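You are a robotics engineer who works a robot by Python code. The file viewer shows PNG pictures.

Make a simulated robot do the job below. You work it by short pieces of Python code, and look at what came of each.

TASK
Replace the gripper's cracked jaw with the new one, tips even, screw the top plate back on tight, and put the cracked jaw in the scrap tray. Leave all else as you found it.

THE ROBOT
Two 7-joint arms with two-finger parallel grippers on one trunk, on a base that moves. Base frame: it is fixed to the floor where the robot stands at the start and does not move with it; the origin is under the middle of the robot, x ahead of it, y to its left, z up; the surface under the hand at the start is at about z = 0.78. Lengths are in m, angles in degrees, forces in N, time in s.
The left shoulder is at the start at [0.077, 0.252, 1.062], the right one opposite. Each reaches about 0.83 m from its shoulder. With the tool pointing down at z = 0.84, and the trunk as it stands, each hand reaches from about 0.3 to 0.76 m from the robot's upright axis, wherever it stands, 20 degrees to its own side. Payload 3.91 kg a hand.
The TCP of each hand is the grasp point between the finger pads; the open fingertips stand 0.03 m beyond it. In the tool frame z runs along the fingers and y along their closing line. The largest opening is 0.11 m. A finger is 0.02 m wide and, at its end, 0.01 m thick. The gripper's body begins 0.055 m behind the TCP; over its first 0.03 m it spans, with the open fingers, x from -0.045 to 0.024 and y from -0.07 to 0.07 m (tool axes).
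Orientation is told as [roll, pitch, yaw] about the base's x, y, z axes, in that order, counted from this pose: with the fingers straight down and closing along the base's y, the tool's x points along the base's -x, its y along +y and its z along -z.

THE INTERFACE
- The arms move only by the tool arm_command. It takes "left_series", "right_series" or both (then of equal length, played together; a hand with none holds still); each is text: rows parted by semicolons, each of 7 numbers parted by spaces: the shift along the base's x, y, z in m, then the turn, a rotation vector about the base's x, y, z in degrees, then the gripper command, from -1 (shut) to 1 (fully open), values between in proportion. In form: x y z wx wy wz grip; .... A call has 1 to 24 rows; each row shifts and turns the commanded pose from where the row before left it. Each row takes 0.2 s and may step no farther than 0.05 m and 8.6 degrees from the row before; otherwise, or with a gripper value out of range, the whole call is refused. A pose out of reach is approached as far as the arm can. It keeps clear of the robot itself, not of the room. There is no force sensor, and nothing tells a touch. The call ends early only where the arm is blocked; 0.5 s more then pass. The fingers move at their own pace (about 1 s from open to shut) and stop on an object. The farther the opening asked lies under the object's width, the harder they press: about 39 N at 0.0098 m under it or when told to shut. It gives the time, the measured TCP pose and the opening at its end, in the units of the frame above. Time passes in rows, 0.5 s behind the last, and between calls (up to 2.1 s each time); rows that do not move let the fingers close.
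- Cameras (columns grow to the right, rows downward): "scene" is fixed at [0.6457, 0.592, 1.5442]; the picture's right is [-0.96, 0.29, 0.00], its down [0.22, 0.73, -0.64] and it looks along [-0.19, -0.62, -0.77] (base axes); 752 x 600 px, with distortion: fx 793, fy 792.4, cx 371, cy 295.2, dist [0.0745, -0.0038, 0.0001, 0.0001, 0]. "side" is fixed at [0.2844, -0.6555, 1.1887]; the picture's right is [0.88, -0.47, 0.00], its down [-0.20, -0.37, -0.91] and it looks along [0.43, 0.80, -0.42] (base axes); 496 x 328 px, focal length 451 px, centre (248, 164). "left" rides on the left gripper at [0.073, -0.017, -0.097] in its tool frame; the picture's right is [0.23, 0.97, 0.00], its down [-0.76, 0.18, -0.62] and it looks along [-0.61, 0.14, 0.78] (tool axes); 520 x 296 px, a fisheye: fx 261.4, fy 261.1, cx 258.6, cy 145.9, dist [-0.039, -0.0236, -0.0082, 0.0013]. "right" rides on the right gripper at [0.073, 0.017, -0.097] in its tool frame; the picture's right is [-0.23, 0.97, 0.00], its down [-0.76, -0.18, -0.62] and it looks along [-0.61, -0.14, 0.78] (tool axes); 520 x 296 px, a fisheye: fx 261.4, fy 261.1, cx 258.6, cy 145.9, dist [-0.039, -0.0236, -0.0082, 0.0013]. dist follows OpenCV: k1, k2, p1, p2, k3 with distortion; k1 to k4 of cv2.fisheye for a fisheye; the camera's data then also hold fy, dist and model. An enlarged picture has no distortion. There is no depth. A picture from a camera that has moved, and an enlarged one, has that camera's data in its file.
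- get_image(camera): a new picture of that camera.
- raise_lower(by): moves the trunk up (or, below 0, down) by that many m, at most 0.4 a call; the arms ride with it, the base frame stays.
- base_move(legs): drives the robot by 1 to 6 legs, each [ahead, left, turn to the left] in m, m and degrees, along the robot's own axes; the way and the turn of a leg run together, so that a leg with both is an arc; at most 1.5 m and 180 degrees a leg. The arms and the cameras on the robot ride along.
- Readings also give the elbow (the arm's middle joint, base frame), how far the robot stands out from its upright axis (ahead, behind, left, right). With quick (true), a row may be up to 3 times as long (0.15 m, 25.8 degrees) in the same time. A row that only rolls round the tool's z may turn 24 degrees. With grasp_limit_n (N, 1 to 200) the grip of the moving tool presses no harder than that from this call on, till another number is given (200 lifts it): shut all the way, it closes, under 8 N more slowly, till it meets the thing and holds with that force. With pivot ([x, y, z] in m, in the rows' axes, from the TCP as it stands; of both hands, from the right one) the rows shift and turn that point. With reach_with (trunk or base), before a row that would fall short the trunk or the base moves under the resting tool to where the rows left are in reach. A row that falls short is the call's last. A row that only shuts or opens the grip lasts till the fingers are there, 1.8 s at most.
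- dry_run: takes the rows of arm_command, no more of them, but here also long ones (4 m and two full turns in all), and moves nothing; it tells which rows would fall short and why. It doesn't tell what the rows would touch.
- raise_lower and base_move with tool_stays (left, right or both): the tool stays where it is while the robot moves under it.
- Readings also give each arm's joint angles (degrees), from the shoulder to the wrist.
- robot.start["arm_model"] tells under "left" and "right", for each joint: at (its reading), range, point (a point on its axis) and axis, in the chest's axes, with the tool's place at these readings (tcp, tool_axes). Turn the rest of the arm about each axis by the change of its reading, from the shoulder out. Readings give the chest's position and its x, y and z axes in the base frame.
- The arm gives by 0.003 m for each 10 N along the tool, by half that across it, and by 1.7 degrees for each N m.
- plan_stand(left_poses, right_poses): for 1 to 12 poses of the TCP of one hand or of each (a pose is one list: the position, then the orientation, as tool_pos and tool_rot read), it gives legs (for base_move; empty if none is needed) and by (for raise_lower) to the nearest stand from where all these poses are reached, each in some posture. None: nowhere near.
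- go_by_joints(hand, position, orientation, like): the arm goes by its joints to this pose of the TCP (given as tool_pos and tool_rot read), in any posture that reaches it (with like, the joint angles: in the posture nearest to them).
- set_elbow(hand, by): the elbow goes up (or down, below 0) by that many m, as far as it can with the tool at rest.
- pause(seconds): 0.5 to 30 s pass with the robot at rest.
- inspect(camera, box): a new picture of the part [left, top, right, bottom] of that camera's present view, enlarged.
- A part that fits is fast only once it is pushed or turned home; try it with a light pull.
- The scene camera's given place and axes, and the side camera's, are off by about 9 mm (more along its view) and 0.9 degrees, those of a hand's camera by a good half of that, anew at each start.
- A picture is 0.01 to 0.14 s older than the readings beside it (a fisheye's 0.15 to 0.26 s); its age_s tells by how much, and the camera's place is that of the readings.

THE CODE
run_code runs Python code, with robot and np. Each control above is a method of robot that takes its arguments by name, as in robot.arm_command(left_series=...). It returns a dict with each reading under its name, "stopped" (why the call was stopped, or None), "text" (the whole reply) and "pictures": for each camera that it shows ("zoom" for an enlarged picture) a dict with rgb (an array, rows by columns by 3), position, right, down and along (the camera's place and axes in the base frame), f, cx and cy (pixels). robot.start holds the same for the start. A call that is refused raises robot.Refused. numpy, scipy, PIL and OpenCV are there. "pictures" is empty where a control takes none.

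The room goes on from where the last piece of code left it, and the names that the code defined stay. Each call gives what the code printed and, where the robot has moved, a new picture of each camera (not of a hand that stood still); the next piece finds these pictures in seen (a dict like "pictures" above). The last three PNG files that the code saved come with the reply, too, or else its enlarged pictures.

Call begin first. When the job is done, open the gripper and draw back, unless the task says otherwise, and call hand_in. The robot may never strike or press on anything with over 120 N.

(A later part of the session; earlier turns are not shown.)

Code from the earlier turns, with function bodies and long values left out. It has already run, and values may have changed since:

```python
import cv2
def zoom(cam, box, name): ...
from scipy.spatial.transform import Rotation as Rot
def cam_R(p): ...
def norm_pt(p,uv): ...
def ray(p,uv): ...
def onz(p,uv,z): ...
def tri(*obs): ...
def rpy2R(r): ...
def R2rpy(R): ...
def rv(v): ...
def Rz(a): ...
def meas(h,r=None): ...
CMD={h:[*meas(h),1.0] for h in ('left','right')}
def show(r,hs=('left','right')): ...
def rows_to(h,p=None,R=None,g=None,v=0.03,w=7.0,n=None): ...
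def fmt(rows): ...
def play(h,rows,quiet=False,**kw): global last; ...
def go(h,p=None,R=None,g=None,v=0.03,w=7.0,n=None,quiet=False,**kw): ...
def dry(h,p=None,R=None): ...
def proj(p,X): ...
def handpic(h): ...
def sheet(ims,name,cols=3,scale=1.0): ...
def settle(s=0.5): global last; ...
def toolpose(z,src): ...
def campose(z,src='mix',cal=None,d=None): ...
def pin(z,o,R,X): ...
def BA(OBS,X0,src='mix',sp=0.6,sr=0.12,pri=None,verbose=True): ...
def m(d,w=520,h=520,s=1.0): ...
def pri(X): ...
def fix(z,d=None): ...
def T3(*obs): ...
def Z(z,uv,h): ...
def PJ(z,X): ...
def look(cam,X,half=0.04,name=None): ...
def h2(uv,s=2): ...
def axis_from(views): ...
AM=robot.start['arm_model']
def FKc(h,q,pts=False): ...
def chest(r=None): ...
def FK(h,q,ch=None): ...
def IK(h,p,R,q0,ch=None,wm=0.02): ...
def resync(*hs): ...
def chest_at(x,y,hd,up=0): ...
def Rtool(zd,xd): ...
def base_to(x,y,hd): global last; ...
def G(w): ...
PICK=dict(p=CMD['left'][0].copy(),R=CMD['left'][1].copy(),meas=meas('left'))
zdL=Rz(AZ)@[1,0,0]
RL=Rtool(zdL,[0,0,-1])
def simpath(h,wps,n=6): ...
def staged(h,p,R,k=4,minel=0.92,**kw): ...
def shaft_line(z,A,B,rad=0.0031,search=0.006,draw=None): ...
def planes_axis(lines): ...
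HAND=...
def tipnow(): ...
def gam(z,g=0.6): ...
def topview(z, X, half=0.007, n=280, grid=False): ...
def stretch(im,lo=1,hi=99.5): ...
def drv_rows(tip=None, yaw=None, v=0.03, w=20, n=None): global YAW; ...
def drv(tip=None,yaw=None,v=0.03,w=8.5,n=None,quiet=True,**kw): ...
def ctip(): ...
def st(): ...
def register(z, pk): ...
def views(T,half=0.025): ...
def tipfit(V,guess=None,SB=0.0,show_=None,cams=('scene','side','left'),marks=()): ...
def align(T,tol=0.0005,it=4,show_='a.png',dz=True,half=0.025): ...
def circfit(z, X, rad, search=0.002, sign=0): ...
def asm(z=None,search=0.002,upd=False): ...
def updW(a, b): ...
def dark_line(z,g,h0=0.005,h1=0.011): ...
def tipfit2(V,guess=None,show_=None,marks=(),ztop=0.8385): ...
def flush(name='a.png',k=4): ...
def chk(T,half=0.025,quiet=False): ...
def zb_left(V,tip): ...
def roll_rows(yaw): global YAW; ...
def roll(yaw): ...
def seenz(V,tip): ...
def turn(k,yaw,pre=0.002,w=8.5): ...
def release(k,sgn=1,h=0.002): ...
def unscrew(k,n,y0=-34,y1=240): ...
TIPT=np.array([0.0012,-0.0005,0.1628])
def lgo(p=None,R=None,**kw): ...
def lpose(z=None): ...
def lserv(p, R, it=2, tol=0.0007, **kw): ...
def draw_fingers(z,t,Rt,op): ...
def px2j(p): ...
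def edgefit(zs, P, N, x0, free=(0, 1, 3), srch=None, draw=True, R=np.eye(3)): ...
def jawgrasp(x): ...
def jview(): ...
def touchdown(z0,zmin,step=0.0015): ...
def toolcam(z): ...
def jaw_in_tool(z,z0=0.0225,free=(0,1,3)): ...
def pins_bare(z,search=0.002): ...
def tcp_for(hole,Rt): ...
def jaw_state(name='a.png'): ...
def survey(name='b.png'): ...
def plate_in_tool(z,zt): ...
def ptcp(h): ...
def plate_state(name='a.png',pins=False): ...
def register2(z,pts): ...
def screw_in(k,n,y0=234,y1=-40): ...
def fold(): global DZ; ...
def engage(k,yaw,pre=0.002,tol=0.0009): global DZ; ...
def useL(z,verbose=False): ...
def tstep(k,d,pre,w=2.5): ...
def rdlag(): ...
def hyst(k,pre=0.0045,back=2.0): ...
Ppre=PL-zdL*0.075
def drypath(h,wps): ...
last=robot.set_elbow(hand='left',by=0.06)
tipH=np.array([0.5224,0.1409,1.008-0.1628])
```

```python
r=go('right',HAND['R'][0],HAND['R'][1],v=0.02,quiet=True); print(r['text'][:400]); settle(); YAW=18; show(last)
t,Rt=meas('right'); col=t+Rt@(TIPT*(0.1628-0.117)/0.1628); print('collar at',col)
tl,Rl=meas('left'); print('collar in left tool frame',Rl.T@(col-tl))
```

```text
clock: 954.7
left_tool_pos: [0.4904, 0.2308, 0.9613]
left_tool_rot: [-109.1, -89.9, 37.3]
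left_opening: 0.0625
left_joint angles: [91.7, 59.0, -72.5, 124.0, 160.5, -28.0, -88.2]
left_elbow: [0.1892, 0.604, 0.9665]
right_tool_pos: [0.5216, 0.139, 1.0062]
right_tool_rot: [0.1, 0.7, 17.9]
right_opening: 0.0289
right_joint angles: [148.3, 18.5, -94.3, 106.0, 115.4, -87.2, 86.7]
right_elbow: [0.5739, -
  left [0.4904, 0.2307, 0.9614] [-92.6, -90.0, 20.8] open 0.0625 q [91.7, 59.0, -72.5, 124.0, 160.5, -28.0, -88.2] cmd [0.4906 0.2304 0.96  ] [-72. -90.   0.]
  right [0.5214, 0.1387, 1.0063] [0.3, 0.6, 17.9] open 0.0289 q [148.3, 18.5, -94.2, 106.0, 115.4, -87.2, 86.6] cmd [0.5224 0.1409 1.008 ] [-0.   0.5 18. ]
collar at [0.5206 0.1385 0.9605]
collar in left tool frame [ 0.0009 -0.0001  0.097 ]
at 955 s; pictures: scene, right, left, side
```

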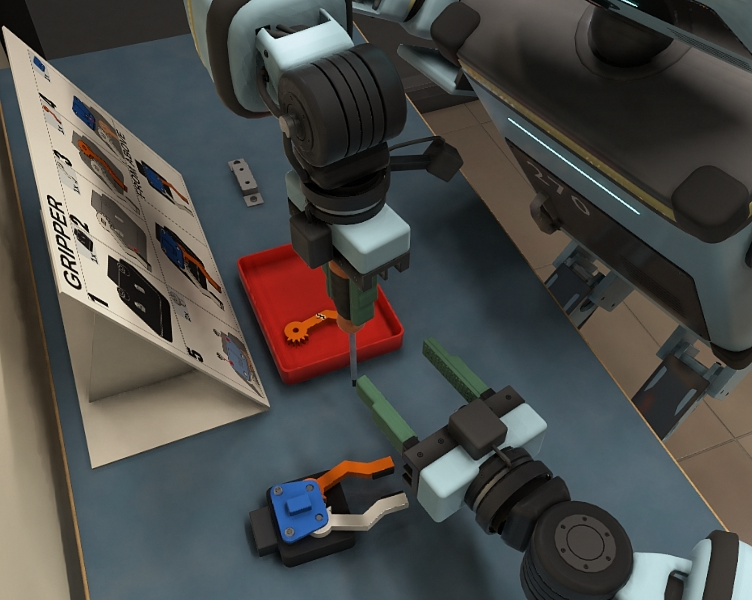

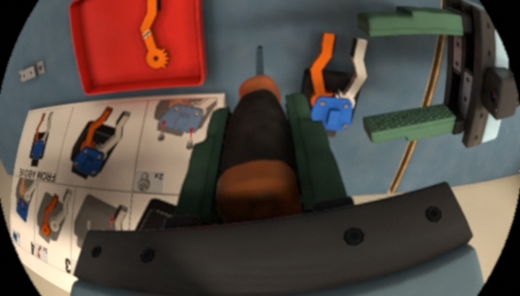

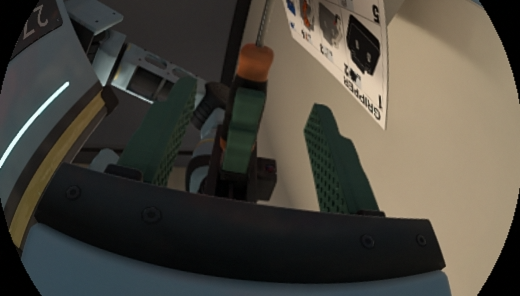

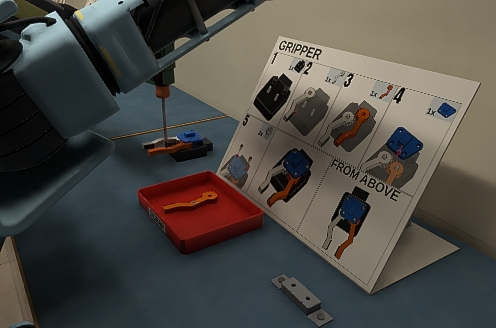

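```python
r=go('left',CMD['left'][0]+zdL*0.077,v=0.015,quiet=True); settle(); show(last); print(last['left_elbow'])
t,Rt=meas('right'); col=t+Rt@(TIPT*(0.1628-0.117)/0.1628)
tl,Rl=meas('left'); print('collar in left tool frame',Rl.T@(col-tl))
a=look('scene',col,0.06); b=look('side',col,0.05); c=look('left',col,0.05)
sheet([a['rgb'],cv2.resize(b['rgb'],None,fx=1.0,fy=1.0),c['rgb']],'a.png',cols=3)
```

```text
left [0.5139, 0.1588, 0.9614] [-95.4, -89.9, 23.7] open 0.0625 q [91.6, 45.9, -72.7, 122.8, 139.9, -19.0, -69.6] cmd [0.5144 0.1571 0.96  ] [-72. -90.   0.]
  right [0.5215, 0.1386, 1.0063] [0.2, 0.6, 17.9] open 0.0289 q [148.2, 18.5, -94.3, 106.1, 115.3, -87.1, 86.6] cmd [0.5224 0.1409 1.008 ] [-0.   0.5 18. ]
[0.2552, 0.57, 0.9362]
collar in left tool frame [0.0009 0.0001 0.0215]
at 957 s; pictures: scene, left, side
```

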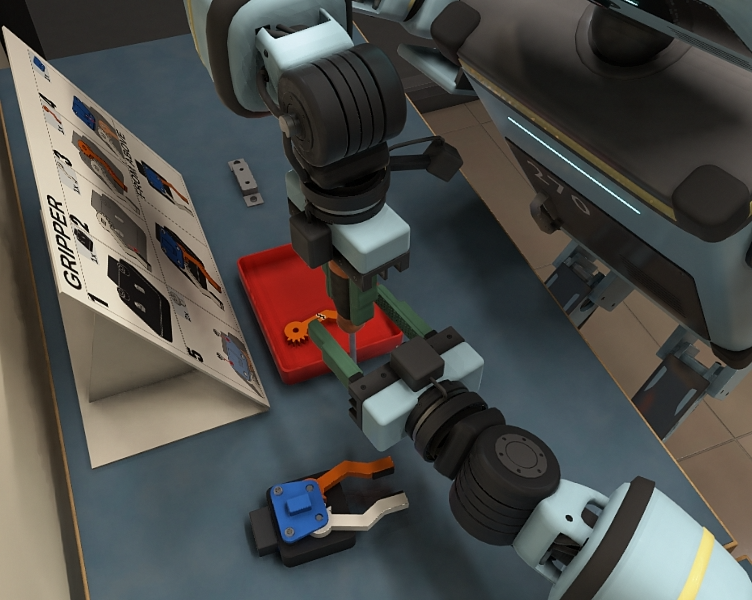

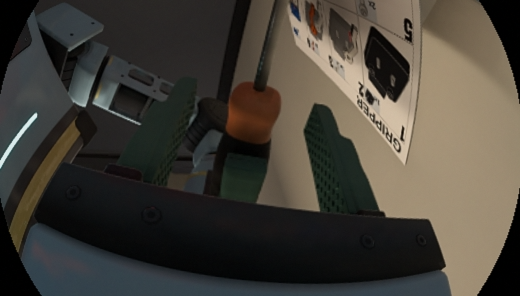

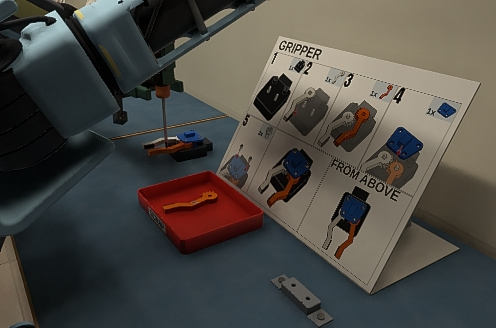

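```python
go('left',CMD['left'][0]+zdL*0.002,n=1,quiet=True)
go('left',g=-1,n=1,quiet=True,grasp_limit_n=12); settle(); show(last)
go('left',g=-1,n=3,quiet=True,grasp_limit_n=200); settle(); show(last)
t,Rt=meas('right'); col=t+Rt@(TIPT*(0.1628-0.117)/0.1628); tl,Rl=meas('left'); print('collar in left tool frame',Rl.T@(col-tl),'tip',Rl.T@(tipnow()-tl))
a=look('scene',col,0.05); b=look('side',col,0.04); c=look('left',col,0.04)
sheet([a['rgb'],b['rgb'],c['rgb']],'h.png',cols=3)
```

```text
left [0.5149, 0.1577, 0.9614] [-84.1, -89.9, 11.8] open 0.0271 q [91.4, 45.4, -72.5, 122.4, 139.8, -19.5, -69.6] cmd [0.5151 0.1552 0.96  ] [-72. -90.   0.]
  right [0.5216, 0.1386, 1.0063] [0.2, 0.6, 17.9] open 0.0289 q [148.2, 18.5, -94.3, 106.1, 115.3, -87.1, 86.6] cmd [0.5224 0.1409 1.008 ] [-0.   0.5 18. ]
  left [0.5149, 0.1577, 0.9614] [-85.9, -89.9, 13.7] open 0.0264 q [91.4, 45.4, -72.5, 122.4, 139.8, -19.5, -69.6] cmd [0.5151 0.1552 0.96  ] [-72. -90.   0.]
  right [0.5216, 0.1386, 1.0063] [0.2, 0.6, 17.9] open 0.0289 q [148.2, 18.5, -94.3, 106.1, 115.3, -87.1, 86.6] cmd [0.5224 0.1409 1.008 ] [-0.   0.5 18. ]
collar in left tool frame [ 0.0009 -0.0003  0.0202] tip [ 0.1179 -0.0022  0.0202]
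at 962 s; pictures: scene, left, side
```

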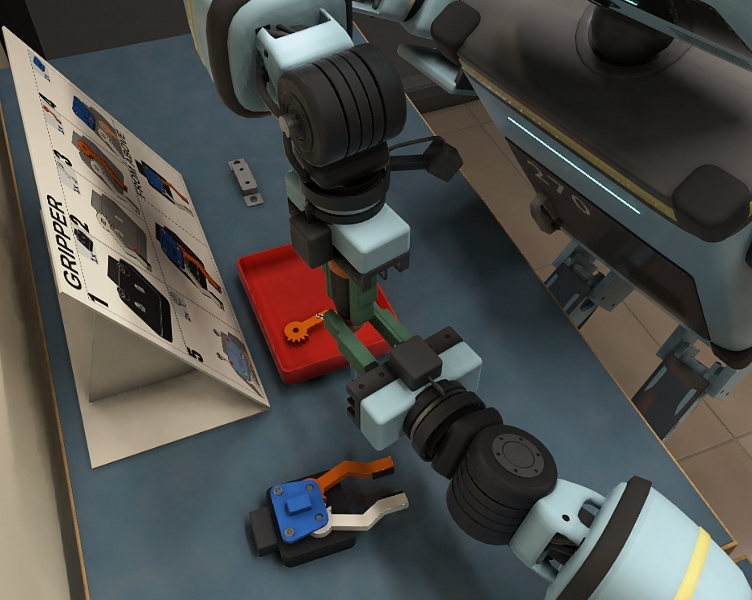

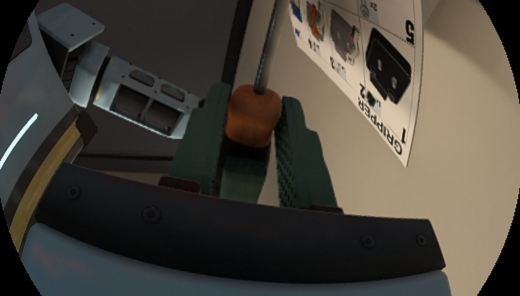

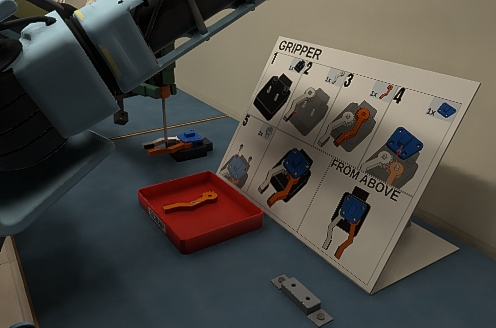

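```python
go('right',g=G(0.055),n=4,quiet=True); settle(); show(last)
dry('right',CMD['right'][0]+[0.0,0,0.095])
r=go('right',CMD['right'][0]+[0.0,0,0.095],v=0.015,quiet=True); print(r['text'][:700]); settle(); show(last)
a=look('side',[0.521,0.139,1.03],0.07); b=look('scene',[0.521,0.139,1.03],0.07); sheet([a['rgb'],b['rgb']],'h2.png',cols=2)
```

```text
left [0.515, 0.1577, 0.9613] [-66.0, -89.9, -6.1] open 0.0264 q [91.4, 45.4, -72.5, 122.4, 139.8, -19.5, -69.6] cmd [0.5151 0.1552 0.96  ] [-72. -90.   0.]
  right [0.5216, 0.1386, 1.0063] [0.2, 0.6, 17.9] open 0.0548 q [148.2, 18.5, -94.3, 106.1, 115.3, -87.1, 86.6] cmd [0.5224 0.1409 1.008 ] [-0.   0.5 18. ]
every row is in reach
clock: 965.9
left_tool_pos: [0.5149, 0.1576, 0.9613]
left_tool_rot: [-67.4, -90.0, -4.8]
left_opening: 0.0264
left_joint angles: [91.3, 45.4, -72.5, 122.3, 139.8, -19.6, -69.7]
left_elbow: [0.2519, 0.5678, 0.9349]
right_tool_pos: [0.522, 0.1404, 1.103]
right_tool_rot: [0.3, 0.6, 17.9]
right_opening: 0.0548
right_joint angles: [155.1, 16.8, -88.1, 95.9, 123.2, -97.3, 82.5]
right_elbow: [0.5534, -0.1619, 1.2347]
right joints allow a turn about the tool's z of: [20.0, -260.0]
trunk travel left (down, up): [-0.321, 0.193]
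robot x, y, heading: [0.1194, 0.0311, 18.3]
stands out: [0.474, 0.312, 0.54, 0.377]
chest position: [0.1756, 0.0482, 1.0719]
chest axes: [[0.8003, 0.2694, -0.5356], [-0.319, 0.
  left [0.515, 0.1577, 0.9613] [-66.8, -89.9, -5.4] open 0.0264 q [91.3, 45.4, -72.5, 122.3, 139.8, -19.5, -69.7] cmd [0.5151 0.1552 0.96  ] [-72. -90.   0.]
  right [0.5221, 0.1406, 1.1026] [0.2, 0.6, 17.9] open 0.0548 q [155.0, 16.8, -88.1, 95.9, 123.2, -97.3, 82.5] cmd [0.5224 0.1409 1.103 ] [-0.   0.5 18. ]
at 966 s; pictures: scene, right, left, side, h2.png
```

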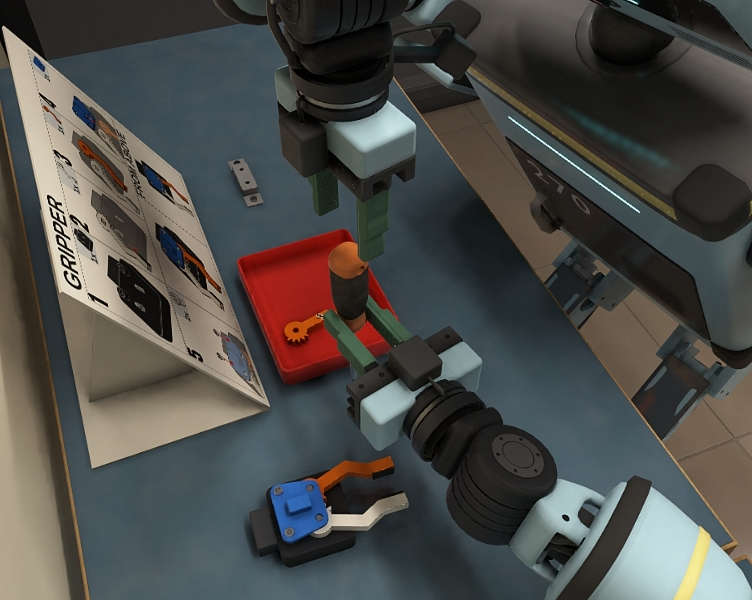

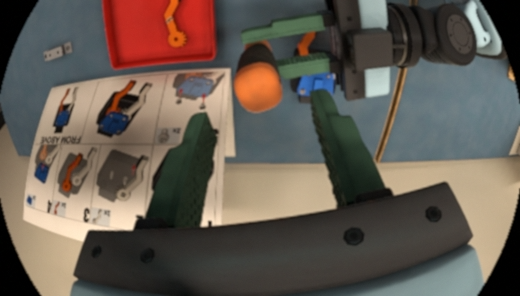

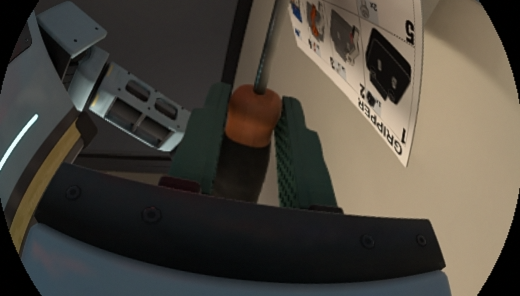

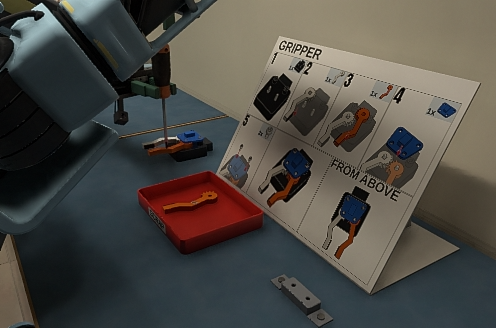

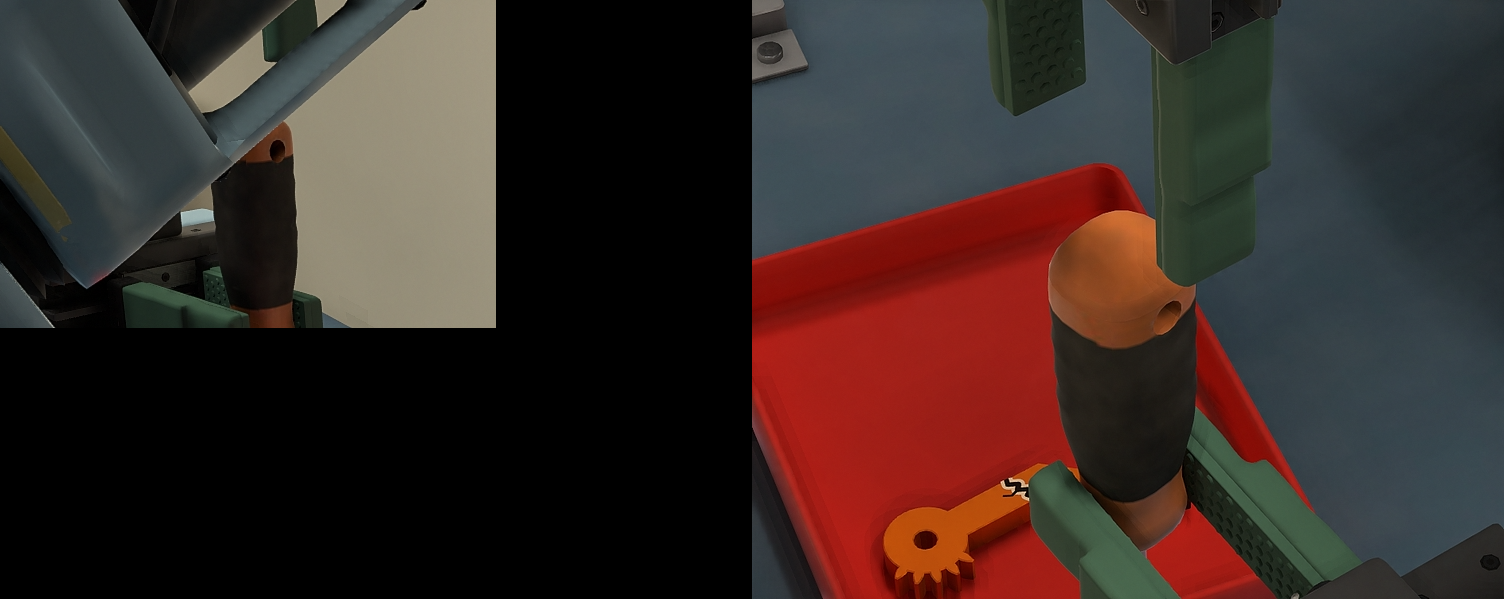

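```python
def ok(h,tol=0.008):
    p,R=meas(h); e=np.linalg.norm(p-CMD[h][0]); a=np.linalg.norm(Rot.from_matrix(R@CMD[h][1].T).as_rotvec(degrees=True))
    if e>tol or a>2.5:
        print('SHORT',h,e,a,last['text']); resync(h); raise RuntimeError('short')
go('right',[0.56,0.02,1.10],[0,0,32],v=0.02,quiet=True); ok('right')
go('right',[0.588,-0.15,1.02],[0,0,55],v=0.03,quiet=True); ok('right'); settle(); show(last)
Rd=rpy2R([0,-3.2,-140]); 
drypath('left',[([0.50,0.15,0.97],[0,-45,-85]),([0.48,0.13,0.96],[0,-15,-115]),([0.472,0.125,0.95],Rd)])
```

```text
left [0.515, 0.1578, 0.9612] [-69.2, -89.8, -3.0] open 0.0264 q [91.3, 45.4, -72.5, 122.3, 139.8, -19.5, -69.6] cmd [0.5151 0.1552 0.96  ] [-72. -90.   0.]
  right [0.5878, -0.1516, 1.0197] [0.1, 0.0, 55.0] open 0.0548 q [142.9, 69.7, -83.9, 125.0, 111.0, -106.2, 22.2] cmd [ 0.588 -0.15   1.02 ] [ 0.  0. 55.]
every row is in reach
at 971 s; pictures: scene, right, side
```

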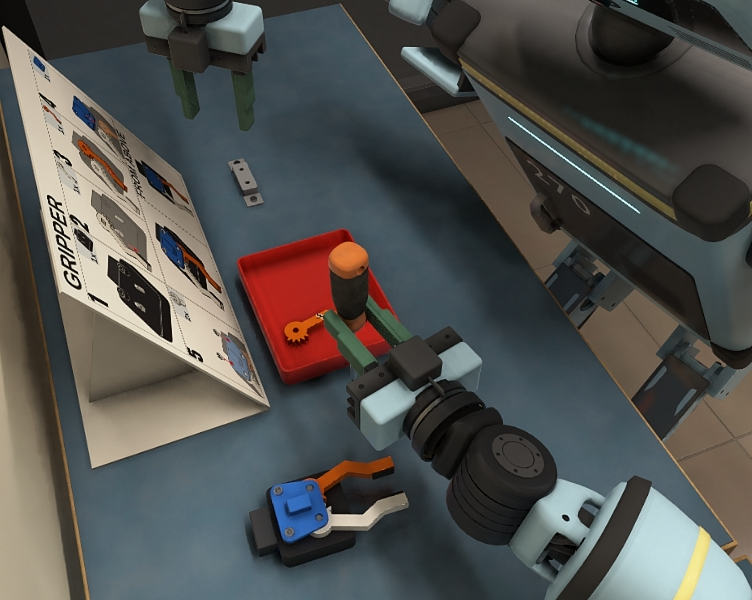

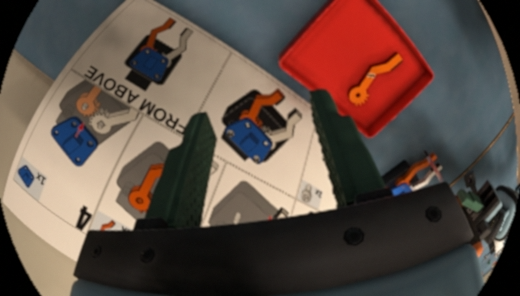

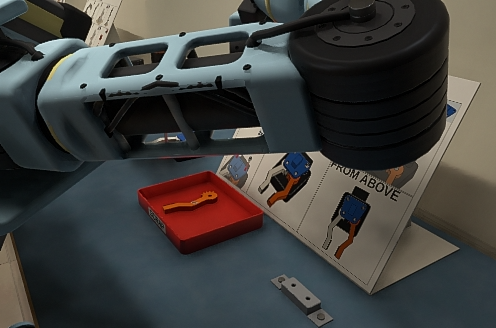

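```python
go('left',CMD['left'][0]+[0,0,0.025],v=0.015,quiet=True); ok('left')
staged('left',[0.50,0.15,0.985],[0,-45,-85],k=3,minel=0.92); ok('left')
staged('left',[0.48,0.13,0.965],[0,-15,-115],k=2,minel=0.92); ok('left')
staged('left',[0.472,0.125,0.95],Rd,k=2,minel=0.92); ok('left')
print(last['text'])
```

```text
[115.5, 46.2, -86.8, 123.5, 131.4, -23.5, -49.8] [0.2782, 0.5776, 1.0348]
   [130.3, 42.0, -95.2, 121.4, 127.4, -33.1, -39.6] [0.2993, 0.5657, 1.0935]
   [140.1, 35.9, -99.1, 118.1, 126.9, -44.4, -34.1] [0.3166, 0.5399, 1.1429]
  left [0.4996, 0.1508, 0.986] [-0.1, -45.2, -85.0] open 0.0264 q [140.0, 35.9, -99.1, 118.1, 126.9, -44.3, -34.1] cmd [0.5   0.15  0.985] [  0. -45. -85.]
   [143.3, 27.0, -99.7, 113.7, 125.1, -57.6, -41.2] [0.3496, 0.5013, 1.1686]
   [147.8, 16.7, -100.8, 110.1, 123.4, -69.2, -47.9] [0.3728, 0.4516, 1.1974]
  left [0.4801, 0.1311, 0.9658] [-0.2, -14.8, -115.2] open 0.0264 q [147.8, 16.8, -100.8, 110.1, 123.4, -69.1, -47.9] cmd [0.48  0.13  0.965] [  -0.  -15. -115.]
   [147.5, 13.8, -100.0, 110.5, 119.4, -72.8, -55.8] [0.3812, 0.4357, 1.1967]
   [149.2, 10.9, -100.5, 111.7, 116.0, -74.9, -63.7] [0.3853, 0.42, 1.2021]
  left [0.4716, 0.1257, 0.9497] [0.0, -3.2, -139.8] open 0.0264 q [149.1, 10.9, -100.5, 111.6, 115.9, -74.9, -63.7] cmd [0.472 0.125 0.95 ] [   0.    -3.2 -140. ]
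clock: 980.1
left_tool_pos: [0.4716, 0.1257, 0.9497]
left_tool_rot: [0.0, -3.2, -139.8]
left_opening: 0.0264
left_joint angles: [149.1, 10.9, -100.5, 111.6, 115.9, -74.9, -63.7]
left_elbow: [0.387, 0.4199, 1.2023]
right_tool_pos: [0.5877, -0.1516, 1.0197]
right_tool_rot: [0.1, 0.0, 55.0]
right_opening: 0.0548
right_joint angles: [145.5, 69.7, -86.4, 124.9, 111.5, -105.7, 21.9]
right_elbow: [0.4922, -0.4275, 1.1154]
trunk travel left (down, up): [-0.321, 0.193]
robot x, y, heading: [0.1194, 0.0312, 18.3]
stands out: [0.46, 0.312, 0.349, 0.622]
chest position: [0.1776, 0.0495, 1.0676]
chest axes: [[0.7991, 0.2689, -0.5377], [-0.319, 0.9478, 0.0], [0.5096, 0.1716, 0.8431]]
at 980 s; pictures: scene, left, side
```

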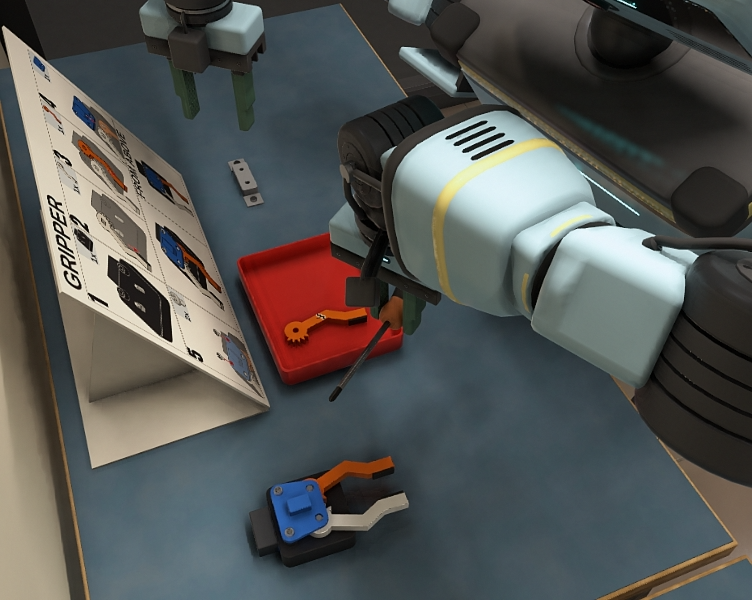

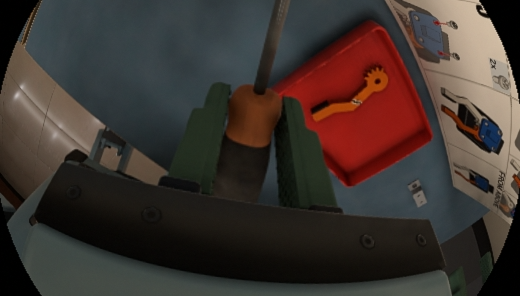

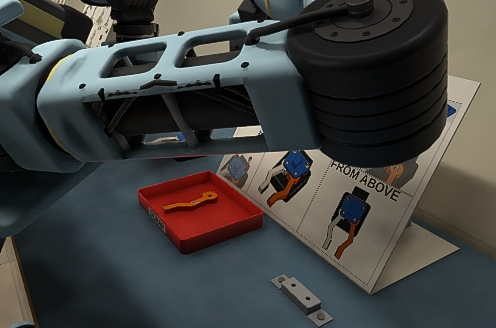

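```python
last=robot.set_elbow(hand='right',by=-0.08); print(last['right_elbow'],last['right_joint angles'],last['stopped'])
base_to(0.11,-0.07,-6)
print(last['left_elbow'],last['right_elbow'])
```

```text
[0.5127, -0.4151, 1.0703] [122.7, 67.0, -59.2, 124.8, 108.8, -114.8, 25.5] None
base [0.1093, -0.0706, -5.9] None [0.46, 0.313, 0.349, 0.623]
  left [0.4734, -0.129, 0.951] [0.0, -3.2, -164.0] open 0.0264 q [150.1, 10.8, -100.9, 111.6, 116.7, -74.5, -64.0] cmd [ 0.4734 -0.129   0.951 ] [   0.    -3.2 -164. ]
  right [0.4632, -0.4275, 1.0191] [0.0, 0.0, 30.8] open 0.0548 q [122.8, 67.0, -59.3, 124.7, 108.8, -114.9, 25.5] cmd [ 0.4632 -0.4275  1.0191] [ 0.   0.  30.8]
[0.5136, 0.1767, 1.2031] [0.2872, -0.6393, 1.0709]
at 985 s; pictures: scene, right, left, side
```

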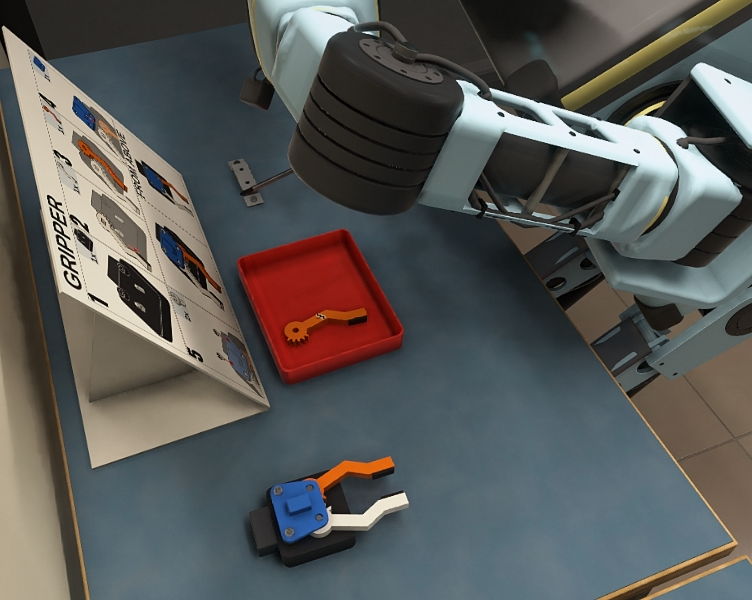

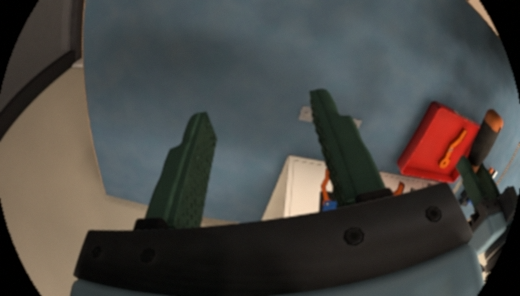

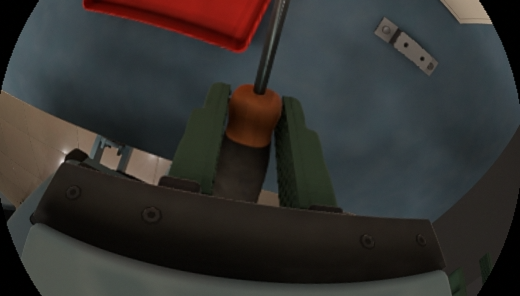

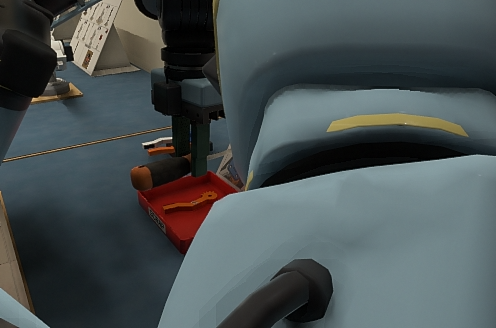

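```python
Pg=PICK['p']; Rg=PICK['R']
drypath('left',[(Pg+[0,0,0.09],Rg),(Pg,Rg)])
go('left',Pg+[0,0,0.09],Rg,v=0.02,quiet=True); ok('left')
go('left',Pg+[0,0,0.02],Rg,v=0.012,quiet=True); ok('left'); settle(); show(last)
a=look('right',[0.47,-0.215,0.80],0.12); b=look('left',[0.54,-0.2,0.79],0.08)
sheet([a['rgb'],b['rgb']],'h3.png',cols=2)
```

```text
every row is in reach
  left [0.4495, -0.2186, 0.8339] [-0.1, -3.3, -164.5] open 0.0264 q [139.7, -8.4, -109.4, 99.1, 107.5, -64.9, -58.6] cmd [ 0.4532 -0.2186  0.8341] [  -0.    -3.3 -164.6]
  right [0.4632, -0.4276, 1.0191] [0.0, 0.0, 30.8] open 0.0548 q [123.0, 66.9, -59.2, 124.7, 109.0, -115.0, 25.6] cmd [ 0.4632 -0.4275  1.0191] [ 0.   0.  30.8]
at 988 s; pictures: scene, left, side, h3.png
```

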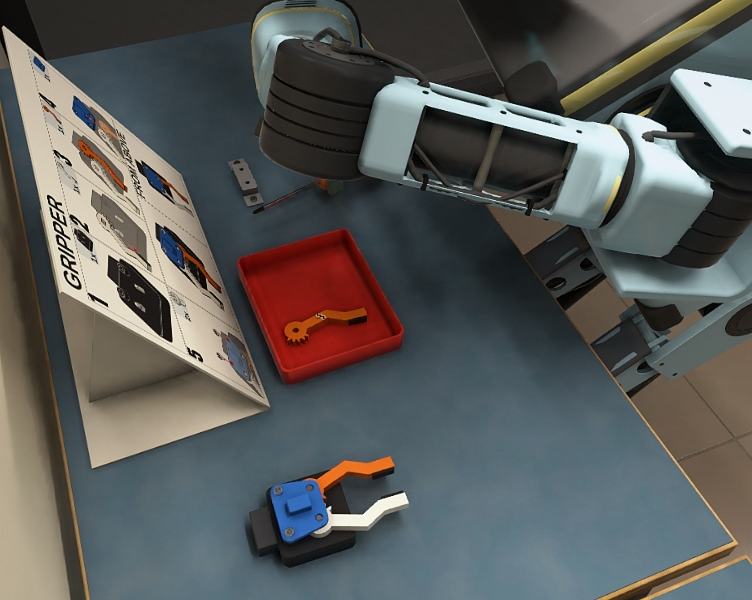

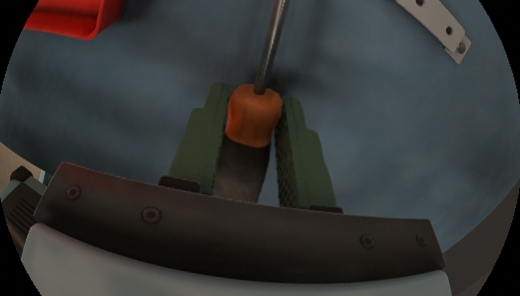

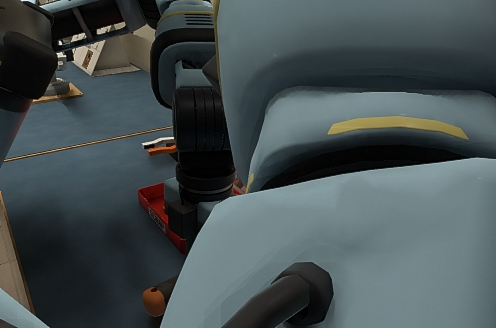

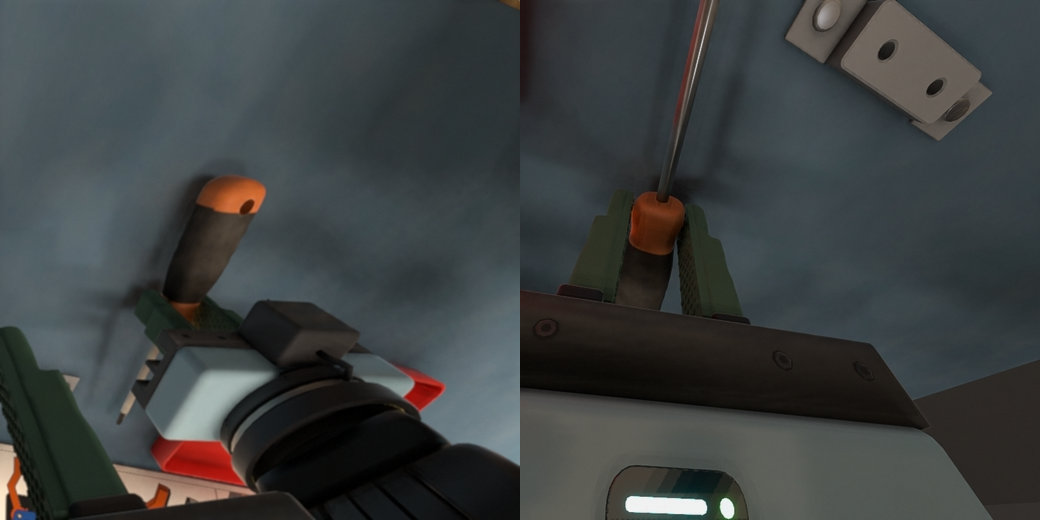

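```python
t,Rt=meas('left'); CMD['left'][0]=t.copy()
go('left',Pg+[0,0,0.006],Rg,v=0.005,quiet=True); settle(); show(last,('left',))
d0=meas('left')[0][2]-CMD['left'][0][2]
for dz in (0.003,0.0015,0.0,-0.001,-0.002):
    go('left',Pg+[0,0,dz],Rg,n=1,quiet=True); settle(); t,Rt=meas('left'); d=t[2]-CMD['left'][0][2]-d0
    print(dz,t,last['left_tool_rot'],round(d*1e3,1))
    if d>0.0008: break
a=look('right',[0.44,-0.22,0.79],0.08); b=look('left',[0.48,-0.21,0.79],0.05); c=look('scene',[0.5,-0.2,0.79],0.08)
sheet([a['rgb'],b['rgb'],c['rgb']],'h4.png',cols=3,scale=0.9)
```

```text
left [0.4548, -0.2201, 0.8195] [-0.1, -3.3, -164.5] open 0.0264 q [138.1, -8.6, -110.7, 98.2, 106.1, -64.1, -59.0] cmd [ 0.4532 -0.2186  0.8201] [  -0.    -3.3 -164.6]
0.003 [ 0.455  -0.2184  0.8168] [-0.1, -3.2, -164.5] 0.3
0.0015 [ 0.4552 -0.2184  0.8157] [-0.1, -3.2, -164.5] 0.7
0.0 [ 0.4551 -0.2177  0.8138] [-0.1, -3.2, -164.5] 0.3
-0.001 [ 0.4552 -0.218   0.8128] [-0.1, -3.3, -164.5] 0.3
-0.002 [ 0.4544 -0.2183  0.8124] [-0.1, -3.3, -164.5] 0.9
at 995 s; pictures: scene, left, side
```

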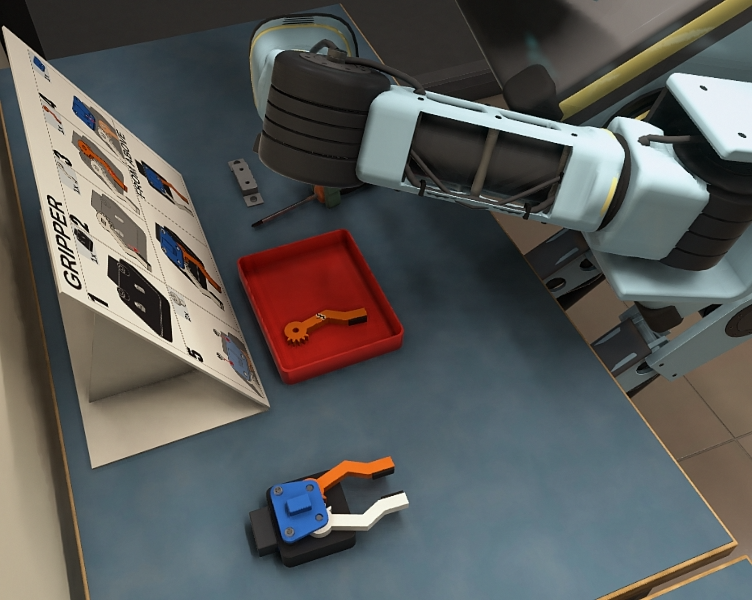

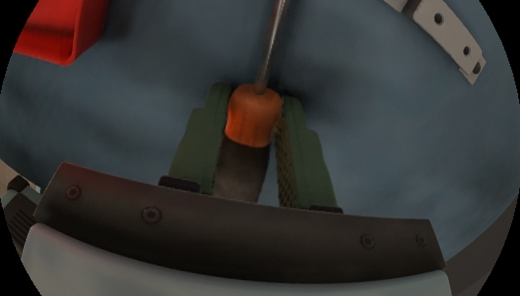

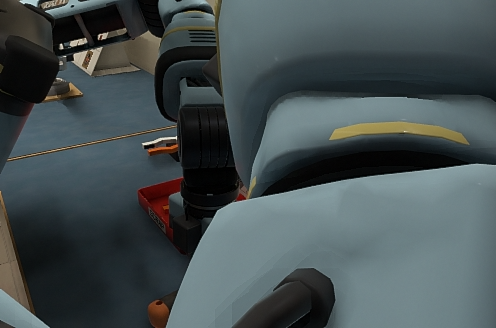

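```python
go('left',g=G(0.033),n=4,quiet=True); settle(1.0); show(last,('left',)); i1=robot.get_image(camera='left')['pictures']['left']['rgb']
go('left',g=G(0.055),n=4,quiet=True); settle(1.0); show(last,('left',)); i2=robot.get_image(camera='left')['pictures']['left']['rgb']
sheet([i1,i2],'h5.png',cols=2)
```

```text
left [0.4544, -0.2183, 0.8124] [-0.1, -3.2, -164.5] open 0.0332 q [138.6, -9.0, -111.9, 98.3, 106.4, -62.8, -59.0] cmd [ 0.4532 -0.2186  0.8121] [  -0.    -3.3 -164.6]
  left [0.4544, -0.2183, 0.8124] [-0.1, -3.2, -164.5] open 0.0555 q [138.6, -9.0, -111.9, 98.3, 106.4, -62.8, -59.0] cmd [ 0.4532 -0.2186  0.8121] [  -0.    -3.3 -164.6]
at 999 s; pictures: scene, left, side, h5.png
```

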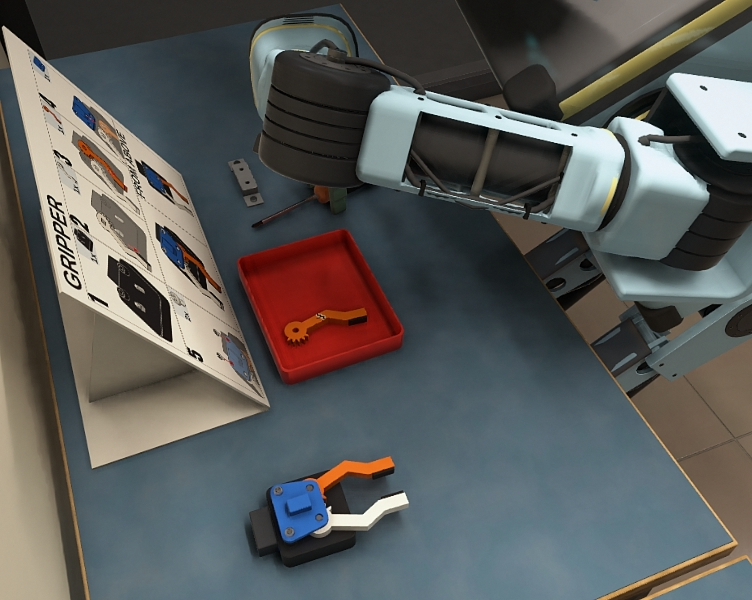

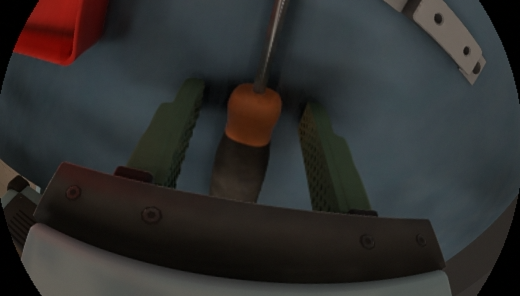

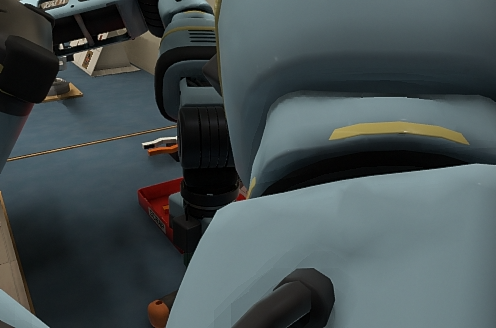

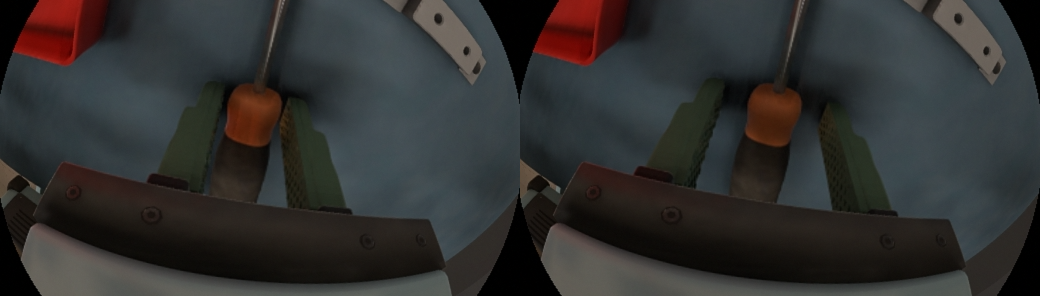

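```python
go('left',CMD['left'][0]+[0,0,0.06],v=0.012,quiet=True); ok('left')
go('left',[0.465,-0.12,0.98],v=0.025,g=1,quiet=True); ok('left')
go('left',[0.47,0.10,1.0],[0,-3,-130],v=0.03,quiet=True); ok('left')
go('right',g=1,n=3,quiet=True); settle(); show(last)
base_to(0.0,0.0,0.0)
print(last['left_elbow'],last['right_elbow'])
```

```text
left [0.4712, 0.1006, 0.9996] [0.0, -2.7, -129.9] open 0.1095 q [151.2, 55.8, -93.7, 134.8, 117.5, -91.0, -45.1] cmd [0.47 0.1  1.  ] [   0.   -3. -130.]
  right [0.463, -0.429, 1.0194] [0.0, 0.0, 30.8] open 0.11 q [121.8, 67.2, -59.5, 125.1, 108.1, -114.2, 25.2] cmd [ 0.4632 -0.4275  1.0191] [ 0.   0.  30.8]
base [-0.0001, -0.0043, 0.4] None [0.439, 0.312, 0.576, 0.623]
  left [0.3414, 0.2072, 0.9991] [-0.1, -2.9, -124.0] open 0.1095 q [151.1, 55.9, -93.7, 134.7, 117.7, -91.0, -45.3] cmd [0.3414 0.2072 0.9991] [  -0.1   -2.9 -124. ]
  right [0.3856, -0.3188, 1.0206] [-0.1, 0.0, 36.9] open 0.11 q [121.8, 67.2, -59.5, 125.1, 108.1, -114.2, 25.2] cmd [ 0.3856 -0.3188  1.0206] [-0.1  0.  36.9]
[0.2553, 0.5103, 1.1601] [0.2317, -0.5487, 1.0754]
at 1009 s; pictures: scene, right, left, side
```

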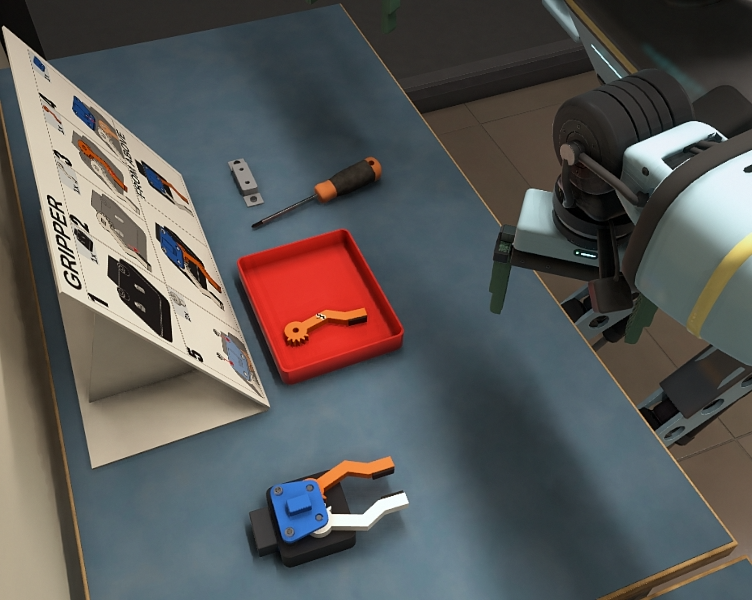

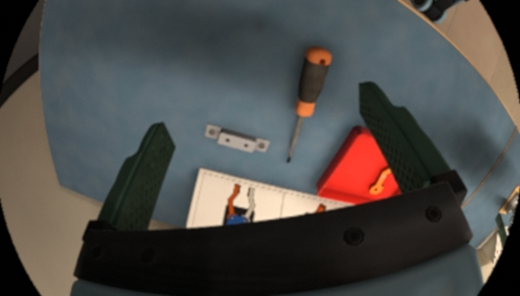

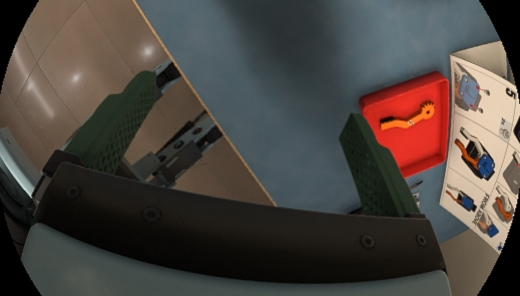

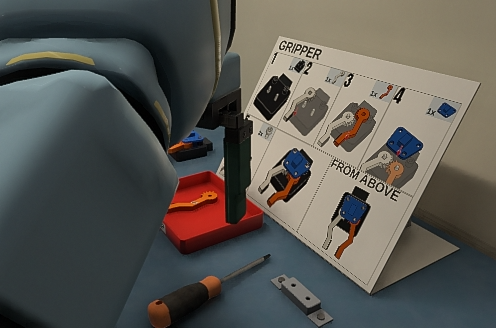

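```python
settle(3.0)
s0=robot.start['pictures']['scene']['rgb']; s1=robot.get_image(camera='scene')['pictures']['scene']['rgb']
sheet([s0,s1],'cmp.png',cols=2)
z,a,b=asm()
zs1,xo_,xw_=survey()
ay=np.degrees(np.arctan2(-(b-a)[0],(b-a)[1])); print('assembly yaw',ay,'orange',xo_[3]-ay,'white',xw_[3]-ay)
c=look('scene',[0.61,0.241,0.82],0.03); d=look('scene',[0.517,-0.024,0.79],0.09); sheet([c['rgb'],d['rgb']],'fin.png',cols=2)
```

```text
pins moved mm [ 0.36 -0.03] [ 0.43 -0.04] yaw 1.17 d 32.05 25 22
  orange [0.5894 0.2239 0.8142 2.7695] white [ 0.5888  0.2559  0.8142 -0.2438]
assembly yaw 1.1742928058459723 orange 1.5952064720058738 white -1.4180558631661246
at 1012 s; pictures: scene, side, cmp.png, b.png, fin.png
```

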